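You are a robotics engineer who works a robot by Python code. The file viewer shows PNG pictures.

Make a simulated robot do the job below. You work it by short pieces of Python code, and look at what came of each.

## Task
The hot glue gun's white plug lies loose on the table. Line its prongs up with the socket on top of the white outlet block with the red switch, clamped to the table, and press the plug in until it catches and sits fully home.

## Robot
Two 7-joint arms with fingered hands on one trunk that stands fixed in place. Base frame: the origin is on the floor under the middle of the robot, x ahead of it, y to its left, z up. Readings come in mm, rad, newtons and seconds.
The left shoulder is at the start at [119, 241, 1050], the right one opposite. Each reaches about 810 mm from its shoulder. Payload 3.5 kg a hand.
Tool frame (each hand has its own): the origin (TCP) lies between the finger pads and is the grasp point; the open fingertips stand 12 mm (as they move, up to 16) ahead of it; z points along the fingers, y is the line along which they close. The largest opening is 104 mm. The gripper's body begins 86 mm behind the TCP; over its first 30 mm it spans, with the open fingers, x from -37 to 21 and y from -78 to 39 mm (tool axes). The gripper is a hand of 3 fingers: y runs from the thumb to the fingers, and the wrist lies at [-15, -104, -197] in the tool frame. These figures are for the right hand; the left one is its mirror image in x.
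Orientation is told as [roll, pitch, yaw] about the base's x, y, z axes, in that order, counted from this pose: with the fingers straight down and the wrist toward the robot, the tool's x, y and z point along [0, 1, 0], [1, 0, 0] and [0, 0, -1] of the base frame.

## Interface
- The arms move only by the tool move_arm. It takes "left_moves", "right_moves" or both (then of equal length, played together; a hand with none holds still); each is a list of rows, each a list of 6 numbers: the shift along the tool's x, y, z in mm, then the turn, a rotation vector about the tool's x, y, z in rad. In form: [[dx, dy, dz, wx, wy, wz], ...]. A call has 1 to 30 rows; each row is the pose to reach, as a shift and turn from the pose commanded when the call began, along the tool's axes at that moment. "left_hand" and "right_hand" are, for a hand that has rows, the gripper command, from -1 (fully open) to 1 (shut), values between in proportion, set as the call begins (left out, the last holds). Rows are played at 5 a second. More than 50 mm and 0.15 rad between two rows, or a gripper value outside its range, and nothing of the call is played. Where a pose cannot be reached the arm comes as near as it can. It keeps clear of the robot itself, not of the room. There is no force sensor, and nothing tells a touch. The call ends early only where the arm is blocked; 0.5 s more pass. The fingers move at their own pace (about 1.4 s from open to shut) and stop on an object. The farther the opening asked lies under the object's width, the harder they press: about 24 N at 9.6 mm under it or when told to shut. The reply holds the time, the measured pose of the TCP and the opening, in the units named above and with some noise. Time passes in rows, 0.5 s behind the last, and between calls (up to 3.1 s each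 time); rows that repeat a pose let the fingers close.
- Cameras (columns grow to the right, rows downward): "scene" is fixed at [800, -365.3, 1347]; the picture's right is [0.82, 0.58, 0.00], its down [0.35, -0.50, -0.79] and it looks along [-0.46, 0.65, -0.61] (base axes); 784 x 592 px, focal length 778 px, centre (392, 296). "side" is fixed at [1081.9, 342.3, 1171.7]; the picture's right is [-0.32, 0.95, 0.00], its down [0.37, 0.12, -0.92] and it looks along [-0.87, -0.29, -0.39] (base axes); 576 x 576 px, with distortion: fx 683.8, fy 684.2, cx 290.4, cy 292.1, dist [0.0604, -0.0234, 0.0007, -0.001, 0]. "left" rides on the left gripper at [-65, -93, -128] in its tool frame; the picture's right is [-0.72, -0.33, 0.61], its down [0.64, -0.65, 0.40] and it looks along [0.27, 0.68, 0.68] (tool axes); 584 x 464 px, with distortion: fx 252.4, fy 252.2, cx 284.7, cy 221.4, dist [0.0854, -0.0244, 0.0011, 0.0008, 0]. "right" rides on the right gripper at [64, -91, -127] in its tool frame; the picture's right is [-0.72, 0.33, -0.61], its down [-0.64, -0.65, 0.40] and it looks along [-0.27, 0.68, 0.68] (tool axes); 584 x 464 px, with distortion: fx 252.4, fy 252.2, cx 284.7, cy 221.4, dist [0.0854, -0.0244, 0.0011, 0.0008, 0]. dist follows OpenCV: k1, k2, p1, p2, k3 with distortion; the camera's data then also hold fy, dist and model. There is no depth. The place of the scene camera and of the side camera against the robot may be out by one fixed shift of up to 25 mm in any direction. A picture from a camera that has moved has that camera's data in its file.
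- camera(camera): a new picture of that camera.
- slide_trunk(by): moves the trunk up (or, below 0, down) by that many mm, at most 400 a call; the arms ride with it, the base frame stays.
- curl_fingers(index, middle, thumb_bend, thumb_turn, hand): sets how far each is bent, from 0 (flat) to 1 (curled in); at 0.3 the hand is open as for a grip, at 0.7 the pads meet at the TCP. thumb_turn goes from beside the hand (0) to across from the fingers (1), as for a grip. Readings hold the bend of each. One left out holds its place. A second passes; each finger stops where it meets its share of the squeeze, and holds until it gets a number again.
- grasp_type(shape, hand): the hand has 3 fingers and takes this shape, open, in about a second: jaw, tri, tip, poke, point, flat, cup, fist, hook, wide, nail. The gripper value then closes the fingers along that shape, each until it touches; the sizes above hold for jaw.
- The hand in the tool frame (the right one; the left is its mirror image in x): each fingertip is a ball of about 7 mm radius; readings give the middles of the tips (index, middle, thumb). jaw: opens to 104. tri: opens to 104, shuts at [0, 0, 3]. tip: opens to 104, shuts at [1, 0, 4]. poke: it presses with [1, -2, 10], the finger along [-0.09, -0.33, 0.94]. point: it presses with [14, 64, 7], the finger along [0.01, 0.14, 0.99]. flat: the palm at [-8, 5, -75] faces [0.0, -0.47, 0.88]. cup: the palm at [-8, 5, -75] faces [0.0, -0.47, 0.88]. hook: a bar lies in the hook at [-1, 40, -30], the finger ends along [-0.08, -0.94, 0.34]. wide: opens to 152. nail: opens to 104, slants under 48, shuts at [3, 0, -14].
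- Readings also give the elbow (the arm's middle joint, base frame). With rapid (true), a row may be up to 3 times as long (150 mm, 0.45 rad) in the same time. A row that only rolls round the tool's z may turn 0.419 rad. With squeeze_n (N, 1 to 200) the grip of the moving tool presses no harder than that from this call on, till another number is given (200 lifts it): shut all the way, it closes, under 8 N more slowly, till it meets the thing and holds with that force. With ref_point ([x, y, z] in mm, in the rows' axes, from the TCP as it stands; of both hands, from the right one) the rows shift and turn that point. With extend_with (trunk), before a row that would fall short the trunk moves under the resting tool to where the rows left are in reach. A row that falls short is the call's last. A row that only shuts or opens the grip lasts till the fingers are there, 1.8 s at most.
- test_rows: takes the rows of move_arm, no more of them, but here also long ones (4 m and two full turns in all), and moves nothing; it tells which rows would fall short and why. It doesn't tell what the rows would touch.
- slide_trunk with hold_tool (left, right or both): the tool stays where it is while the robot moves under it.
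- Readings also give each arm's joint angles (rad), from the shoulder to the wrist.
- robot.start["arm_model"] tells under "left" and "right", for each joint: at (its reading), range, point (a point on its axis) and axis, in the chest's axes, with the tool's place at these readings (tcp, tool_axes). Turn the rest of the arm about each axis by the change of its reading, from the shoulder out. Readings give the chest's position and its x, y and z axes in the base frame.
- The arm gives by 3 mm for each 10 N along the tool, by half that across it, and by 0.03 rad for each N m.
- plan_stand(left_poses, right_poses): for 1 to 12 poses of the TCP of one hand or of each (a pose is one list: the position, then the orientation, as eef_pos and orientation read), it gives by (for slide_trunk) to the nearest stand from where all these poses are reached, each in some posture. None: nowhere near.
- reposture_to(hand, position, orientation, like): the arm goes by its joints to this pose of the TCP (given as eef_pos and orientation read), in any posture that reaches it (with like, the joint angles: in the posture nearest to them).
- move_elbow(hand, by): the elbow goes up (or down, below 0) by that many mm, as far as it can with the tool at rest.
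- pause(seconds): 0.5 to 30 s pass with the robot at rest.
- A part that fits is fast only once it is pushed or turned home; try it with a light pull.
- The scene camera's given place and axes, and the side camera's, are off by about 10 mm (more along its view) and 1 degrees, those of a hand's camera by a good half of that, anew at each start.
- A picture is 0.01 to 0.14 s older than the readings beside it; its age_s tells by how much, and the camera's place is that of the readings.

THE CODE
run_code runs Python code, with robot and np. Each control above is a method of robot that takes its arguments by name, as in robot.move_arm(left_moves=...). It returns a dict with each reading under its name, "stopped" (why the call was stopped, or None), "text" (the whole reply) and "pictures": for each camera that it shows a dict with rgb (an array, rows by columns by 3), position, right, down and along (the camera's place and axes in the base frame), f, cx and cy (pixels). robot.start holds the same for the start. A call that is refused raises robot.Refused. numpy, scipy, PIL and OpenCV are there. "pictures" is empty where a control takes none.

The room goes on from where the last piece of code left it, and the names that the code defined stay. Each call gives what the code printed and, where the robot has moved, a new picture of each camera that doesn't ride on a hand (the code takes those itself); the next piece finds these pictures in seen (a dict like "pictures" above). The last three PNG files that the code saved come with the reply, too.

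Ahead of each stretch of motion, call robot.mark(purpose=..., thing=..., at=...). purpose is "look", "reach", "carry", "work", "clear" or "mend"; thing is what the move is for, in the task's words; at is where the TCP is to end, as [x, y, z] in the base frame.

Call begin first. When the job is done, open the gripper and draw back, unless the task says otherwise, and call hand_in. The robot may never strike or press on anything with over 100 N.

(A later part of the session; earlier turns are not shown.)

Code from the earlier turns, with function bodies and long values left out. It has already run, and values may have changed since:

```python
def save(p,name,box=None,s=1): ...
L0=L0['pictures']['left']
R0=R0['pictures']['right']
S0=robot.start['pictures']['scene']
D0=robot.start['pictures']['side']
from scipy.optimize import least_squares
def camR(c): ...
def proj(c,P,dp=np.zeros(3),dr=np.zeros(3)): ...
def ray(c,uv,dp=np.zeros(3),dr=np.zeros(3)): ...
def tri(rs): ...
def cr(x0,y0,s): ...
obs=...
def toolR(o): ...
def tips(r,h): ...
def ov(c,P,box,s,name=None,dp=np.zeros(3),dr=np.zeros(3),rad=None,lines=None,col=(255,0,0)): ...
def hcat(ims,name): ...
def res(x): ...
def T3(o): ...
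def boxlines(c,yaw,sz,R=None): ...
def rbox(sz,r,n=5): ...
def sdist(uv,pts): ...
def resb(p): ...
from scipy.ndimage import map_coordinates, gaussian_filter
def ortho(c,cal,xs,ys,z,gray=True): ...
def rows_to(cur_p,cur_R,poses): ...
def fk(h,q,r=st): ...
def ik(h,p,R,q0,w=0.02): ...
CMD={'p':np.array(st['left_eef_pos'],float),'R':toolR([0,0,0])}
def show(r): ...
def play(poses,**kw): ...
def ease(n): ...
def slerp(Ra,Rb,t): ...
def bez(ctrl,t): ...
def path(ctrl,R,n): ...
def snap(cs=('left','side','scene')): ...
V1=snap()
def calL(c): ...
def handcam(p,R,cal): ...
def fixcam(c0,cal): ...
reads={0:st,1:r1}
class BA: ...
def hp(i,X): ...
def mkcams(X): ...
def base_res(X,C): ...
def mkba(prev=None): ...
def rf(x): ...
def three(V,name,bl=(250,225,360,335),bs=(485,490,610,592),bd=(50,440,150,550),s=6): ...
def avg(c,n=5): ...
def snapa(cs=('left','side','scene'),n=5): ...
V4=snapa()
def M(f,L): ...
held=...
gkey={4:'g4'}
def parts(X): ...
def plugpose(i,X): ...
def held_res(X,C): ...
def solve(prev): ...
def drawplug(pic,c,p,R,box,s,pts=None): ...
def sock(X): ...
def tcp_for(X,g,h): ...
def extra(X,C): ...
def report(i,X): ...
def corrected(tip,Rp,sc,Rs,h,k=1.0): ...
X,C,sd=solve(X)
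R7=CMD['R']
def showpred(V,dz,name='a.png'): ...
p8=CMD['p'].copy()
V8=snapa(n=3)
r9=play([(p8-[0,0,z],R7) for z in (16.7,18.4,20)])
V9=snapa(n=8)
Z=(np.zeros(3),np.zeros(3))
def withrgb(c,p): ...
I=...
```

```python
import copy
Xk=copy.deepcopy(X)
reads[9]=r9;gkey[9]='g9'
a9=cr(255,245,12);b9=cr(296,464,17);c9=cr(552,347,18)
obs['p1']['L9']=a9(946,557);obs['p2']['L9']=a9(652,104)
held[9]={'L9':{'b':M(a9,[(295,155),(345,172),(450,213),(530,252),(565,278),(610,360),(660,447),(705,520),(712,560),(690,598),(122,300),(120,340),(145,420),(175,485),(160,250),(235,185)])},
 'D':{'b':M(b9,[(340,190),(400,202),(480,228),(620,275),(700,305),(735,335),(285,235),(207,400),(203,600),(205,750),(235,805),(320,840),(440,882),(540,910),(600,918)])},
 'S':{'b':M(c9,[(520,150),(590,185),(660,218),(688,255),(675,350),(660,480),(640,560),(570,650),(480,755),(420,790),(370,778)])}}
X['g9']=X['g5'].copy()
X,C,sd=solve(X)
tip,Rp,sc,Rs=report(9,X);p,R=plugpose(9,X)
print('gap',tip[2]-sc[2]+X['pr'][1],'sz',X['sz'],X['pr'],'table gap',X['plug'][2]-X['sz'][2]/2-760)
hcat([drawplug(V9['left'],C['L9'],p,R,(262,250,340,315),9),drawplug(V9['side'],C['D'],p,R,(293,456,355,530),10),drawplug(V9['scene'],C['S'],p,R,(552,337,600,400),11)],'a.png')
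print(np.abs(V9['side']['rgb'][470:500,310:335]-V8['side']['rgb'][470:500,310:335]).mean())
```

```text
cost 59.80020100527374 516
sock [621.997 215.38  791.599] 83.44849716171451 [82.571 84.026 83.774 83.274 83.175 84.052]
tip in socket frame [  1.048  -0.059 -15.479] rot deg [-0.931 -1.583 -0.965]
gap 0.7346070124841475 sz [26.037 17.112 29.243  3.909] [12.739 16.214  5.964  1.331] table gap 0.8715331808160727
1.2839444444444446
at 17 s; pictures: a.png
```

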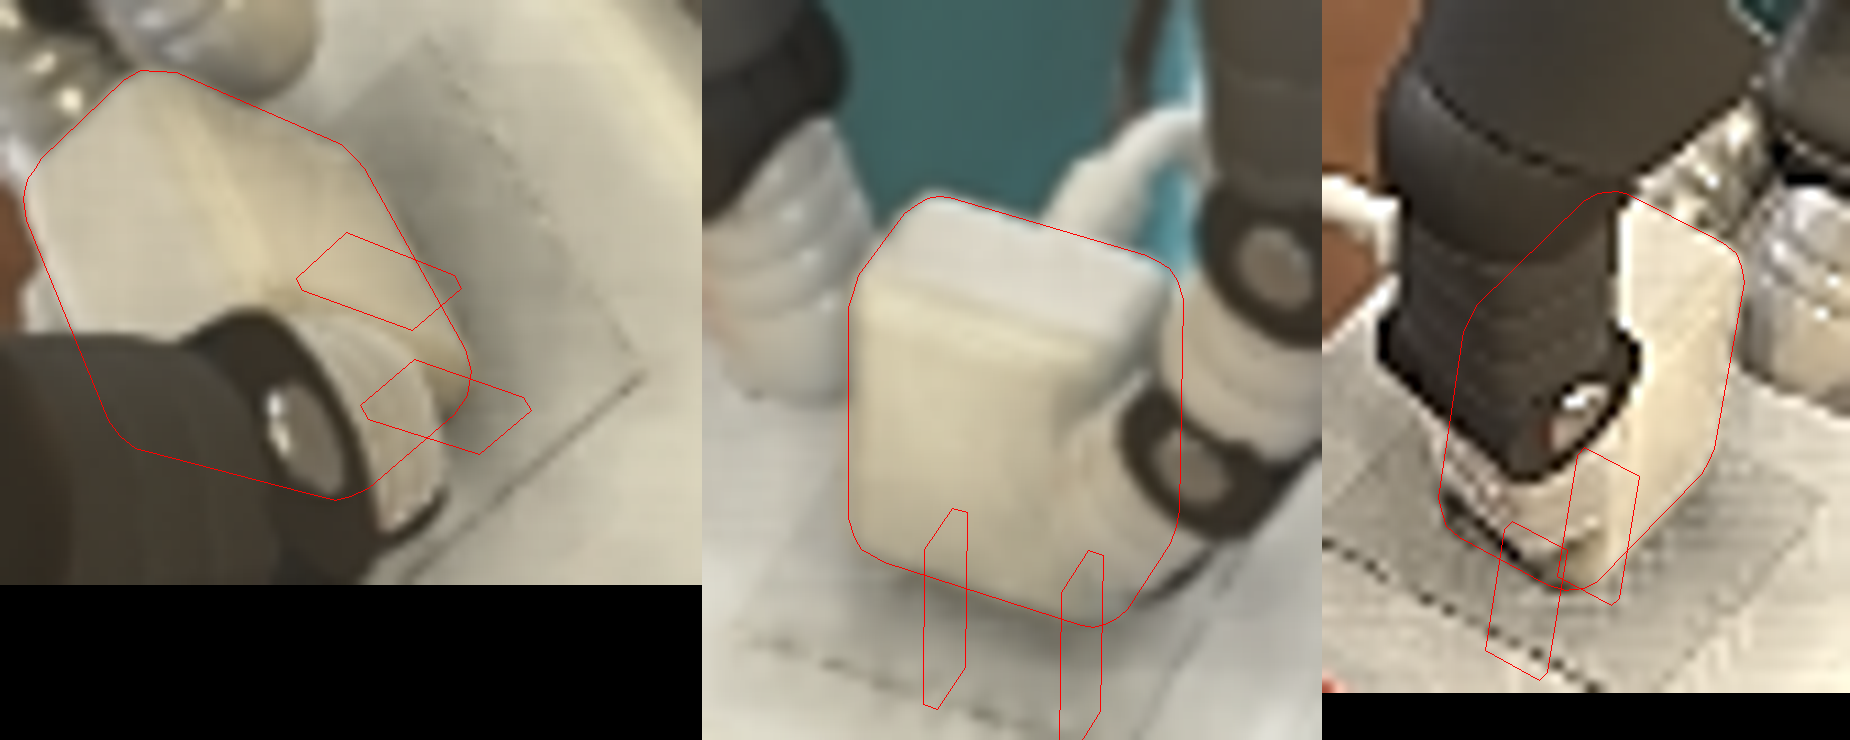

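```python
robot.mark(purpose='work',thing="hot glue gun's white plug",at=[float(v) for v in p8-[0,0,7]])
r10=play([(p8-[0,0,z],R7) for z in (15,10,7)])
V10=snapa(n=5)
def shift(Pa,Pb,box):
    x0,y0,x1,y1=box;A=np.asarray(Pa['rgb'],float).mean(2);Bm=np.asarray(Pb['rgb'],float).mean(2)
    yy,xx=np.mgrid[y0:y1,x0:x1]
    f=lambda s:(map_coordinates(Bm,[yy+s[1],xx+s[0]],order=3)*s[2]+s[3]-A[y0:y1,x0:x1]).ravel()
    return least_squares(f,[0,0,1,0],diff_step=None,loss='soft_l1',f_scale=5).x[:2]
print('plug top shift px',shift(V9['side'],V10['side'],(313,472,332,484)),'thumb',shift(V9['side'],V10['side'],(290,462,309,478)))
hcat([ov(V9['side'],None,(285,456,360,530),9),ov(V10['side'],None,(285,456,360,530),9)],'a.png')
```

```text
stopped None
clock 17.8
left_eef_pos [626.1, 215.6, 816.7]
left_orientation [0.016, -0.008, 1.38]
left_opening 19.8
left_bend [0.64, 0.64, 0.61, 1.0]
left_fingertips [[-5.6, 14.4, 3.6], [10.0, 15.5, 3.4], [0.4, -19.1, 3.7]]
left_joint angles [1.962, 0.347, -1.873, 1.323, 1.274, -1.806, 2.314]
chest position [100.6, 0.7, 1054.9]
plug top shift px [-0.001 -0.058] thumb [ 0.262 -1.075]
at 18 s; pictures: scene, side, a.png
```

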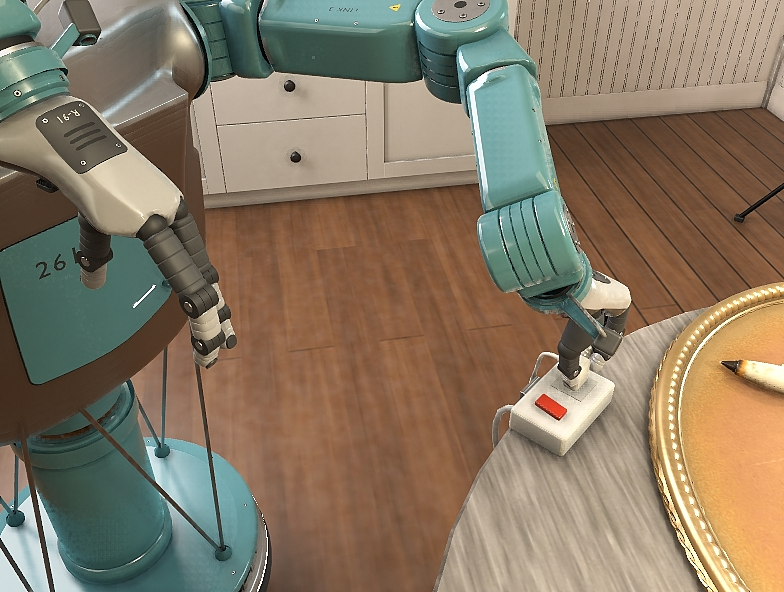

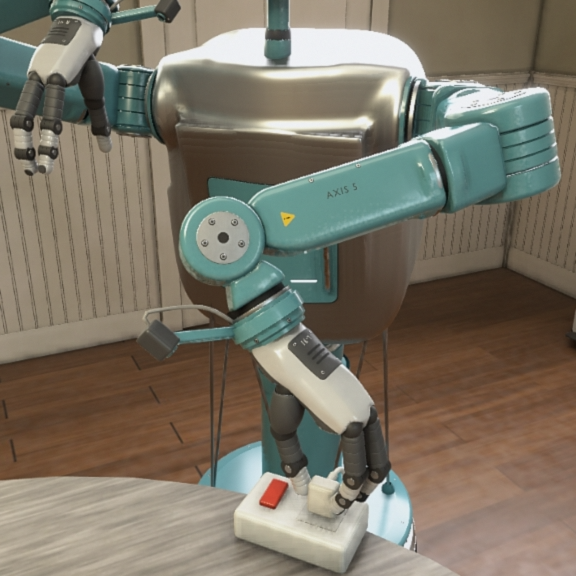

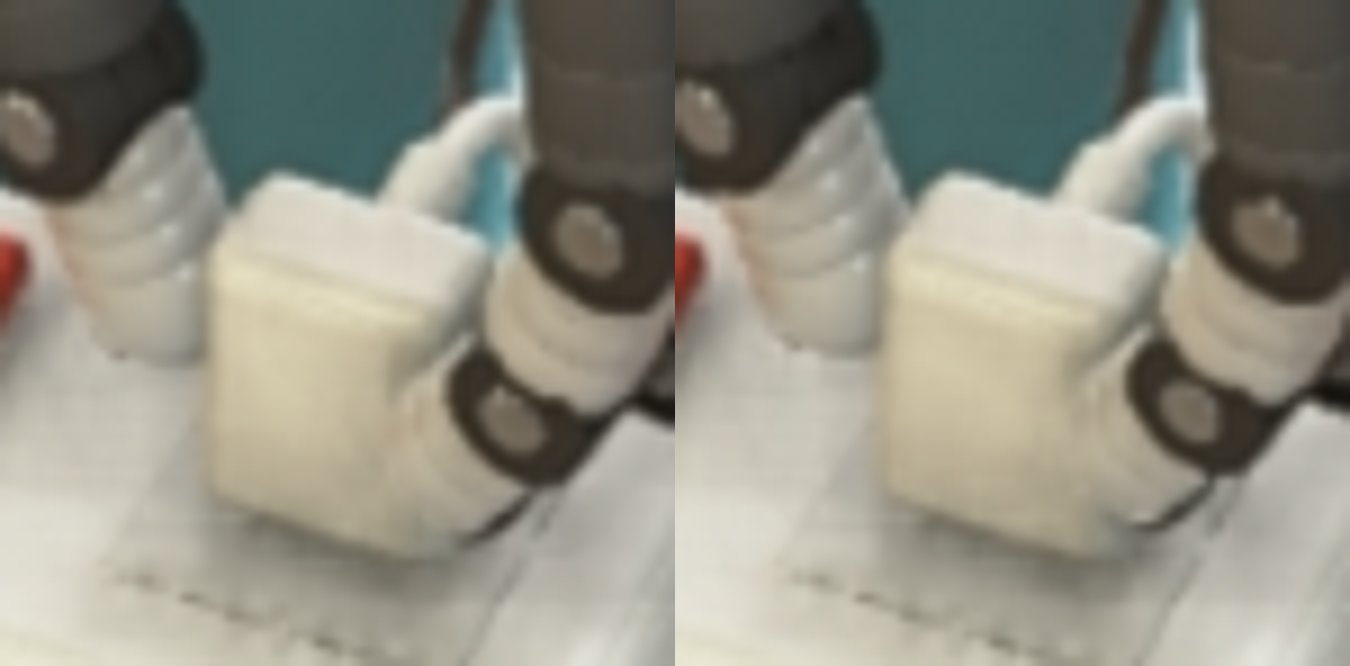

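```python
pe=CMD['p']+[-45,10,115];Re=toolR([0,0,1.0])
ps=path([CMD['p']+[0,0,60],CMD['p']+[-10,0,100],pe],Re,9)
t=robot.test_rows(left_moves=rows_to(CMD['p'],CMD['R'],ps))['text'];print(t)
if t.startswith('every row'):
    robot.mark(purpose='clear',thing="hot glue gun's white plug",at=[float(v) for v in pe])
    r11=play([(CMD['p'],CMD['R'])],left_hand=0.1)
    assert r11['left_opening']>36
    r12=play(ps,left_hand=-1)
    V12=snapa(n=5)
    print('plug top shift px',shift(V9['side'],V12['side'],(313,472,332,484)))
    hcat([ov(V12['side'],None,(225,450,385,576),5),ov(V12['scene'],None,(495,335,625,461),5)],'a.png')
    hcat([ov(D0,None,(250,465,305,520),7),ov(V12['side'],None,(250,465,305,520),7),ov(S0,None,(525,385,580,430),7),ov(V12['scene'],None,(525,385,580,430),7)],'b.png')
    save(V12['left'],'c.png',s=2)
```

```text
every row is in reach
left fingertips at the last pose, as now bent (base frame): [[595.0, 235.0, 929.0], [582.0, 245.0, 930.0], [571.0, 210.0, 930.0]]
stopped None
clock 19.2
left_eef_pos [626.1, 216.4, 818.6]
left_orientation [0.016, -0.008, 1.384]
left_opening 44.8
left_bend [0.52, 0.52, 0.54, 1.0]
left_fingertips [[-6.0, 29.4, 4.1], [11.1, 29.4, 3.9], [0.2, -30.6, 2.9]]
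left_joint angles [1.963, 0.347, -1.871, 1.323, 1.276, -1.81, 2.314]
chest position [100.1, 0.8, 1055.3]
stopped None
clock 21.3
left_eef_pos [580.0, 225.7, 932.5]
left_orientation [-0.004, -0.004, 1.002]
left_opening 97.9
left_bend [0.3, 0.3, 0.34, 0.97]
left_fingertips [[-6.2, 57.2, 3.0], [10.6, 59.1, 3.7], [0.2, -59.3, 1.3]]
left_joint angles [2.26, 0.585, -1.852, 1.773, 1.339, -1.799, 2.094]
chest position [99.0, -0.6, 1058.9]
plug top shift px [-0.035 -0.033]
at 28 s; pictures: scene, side, a.png, b.png, c.png
```

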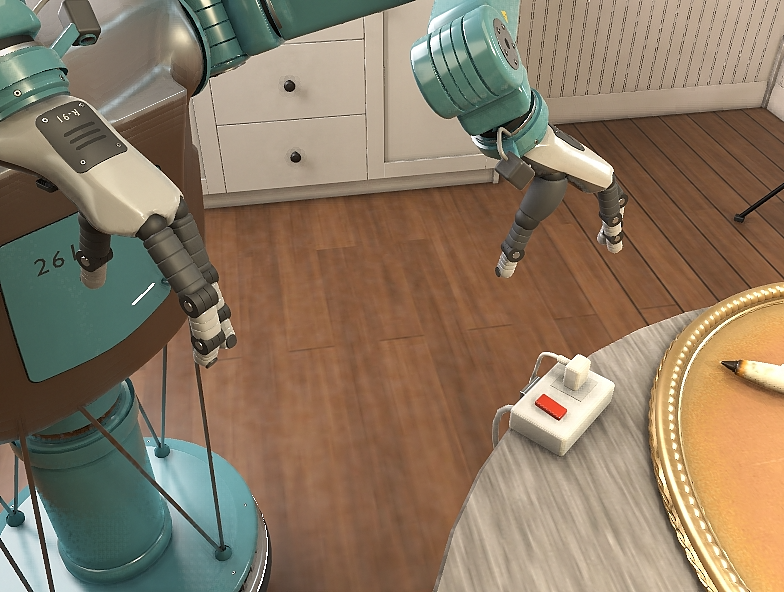

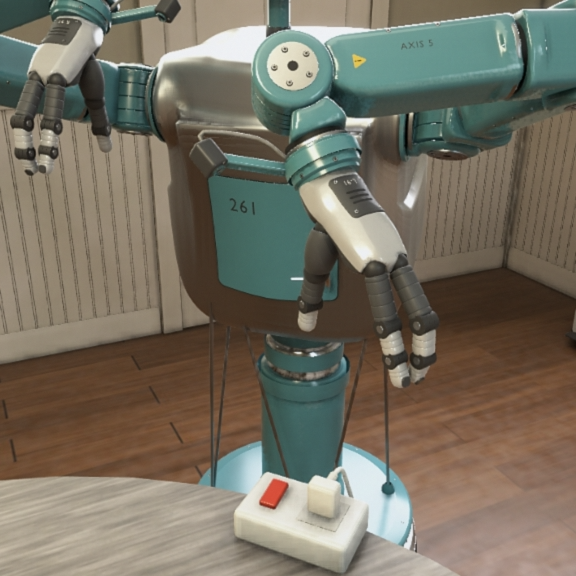

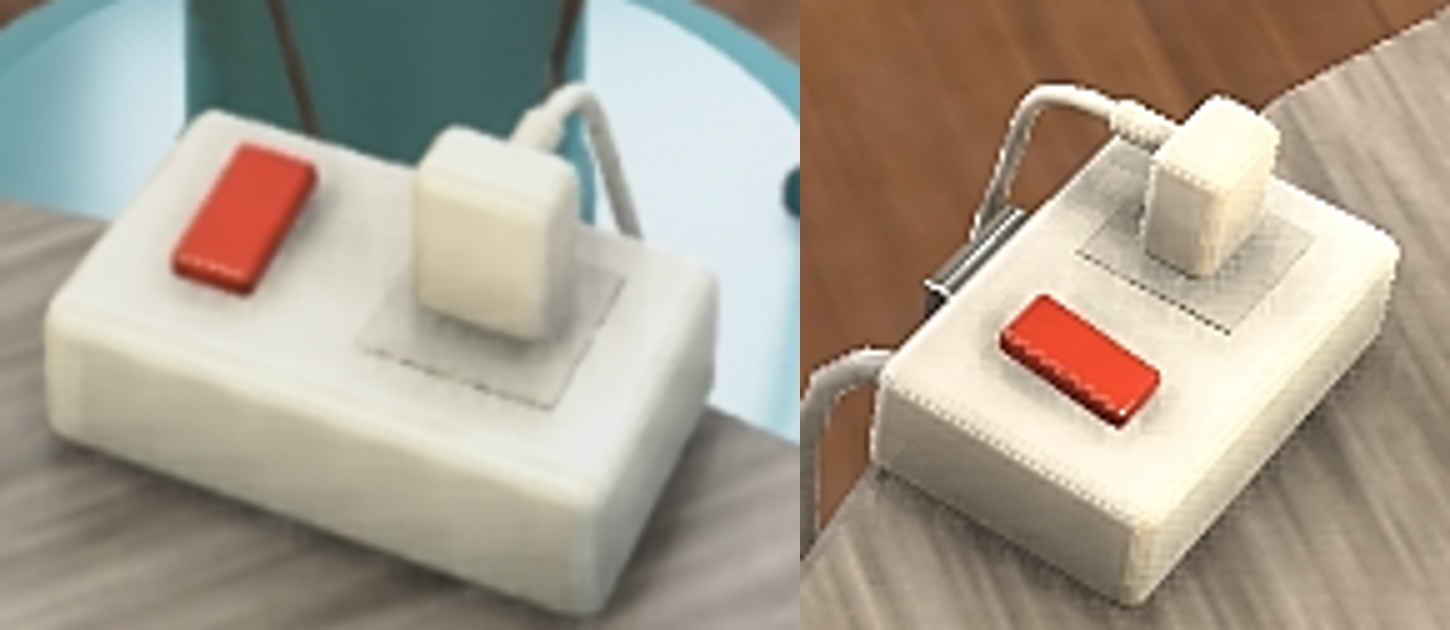

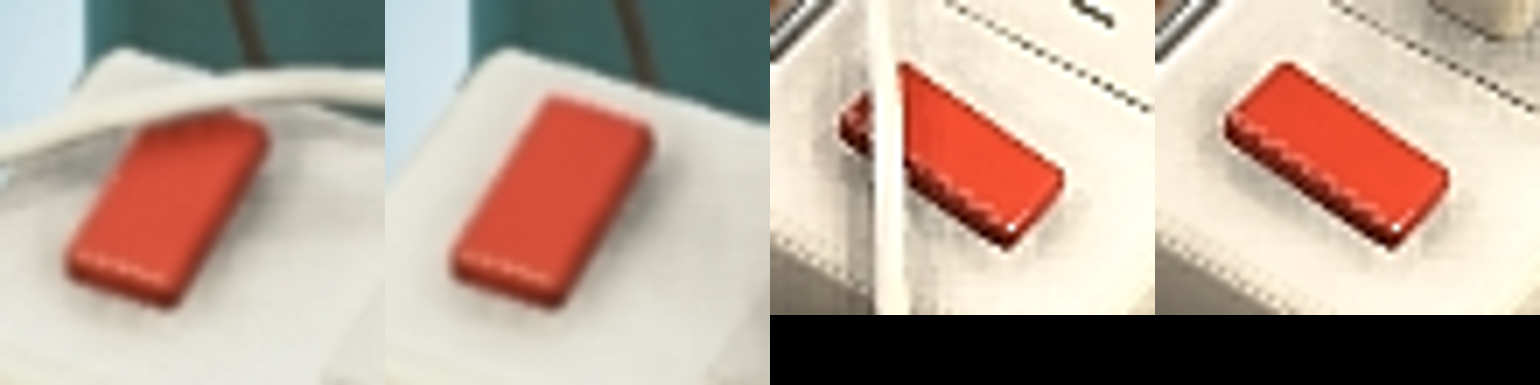

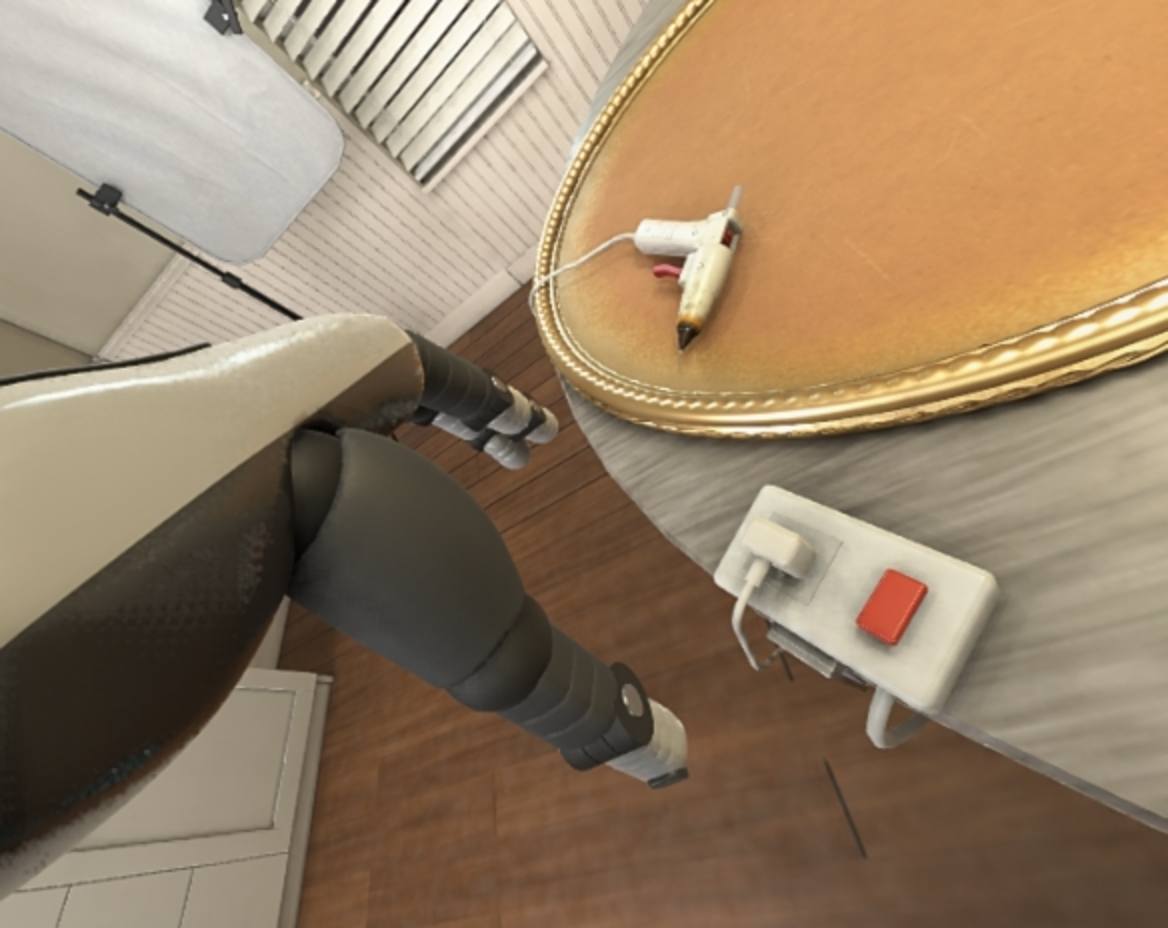

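Request:
hand_in()

```text
Handed in.
```

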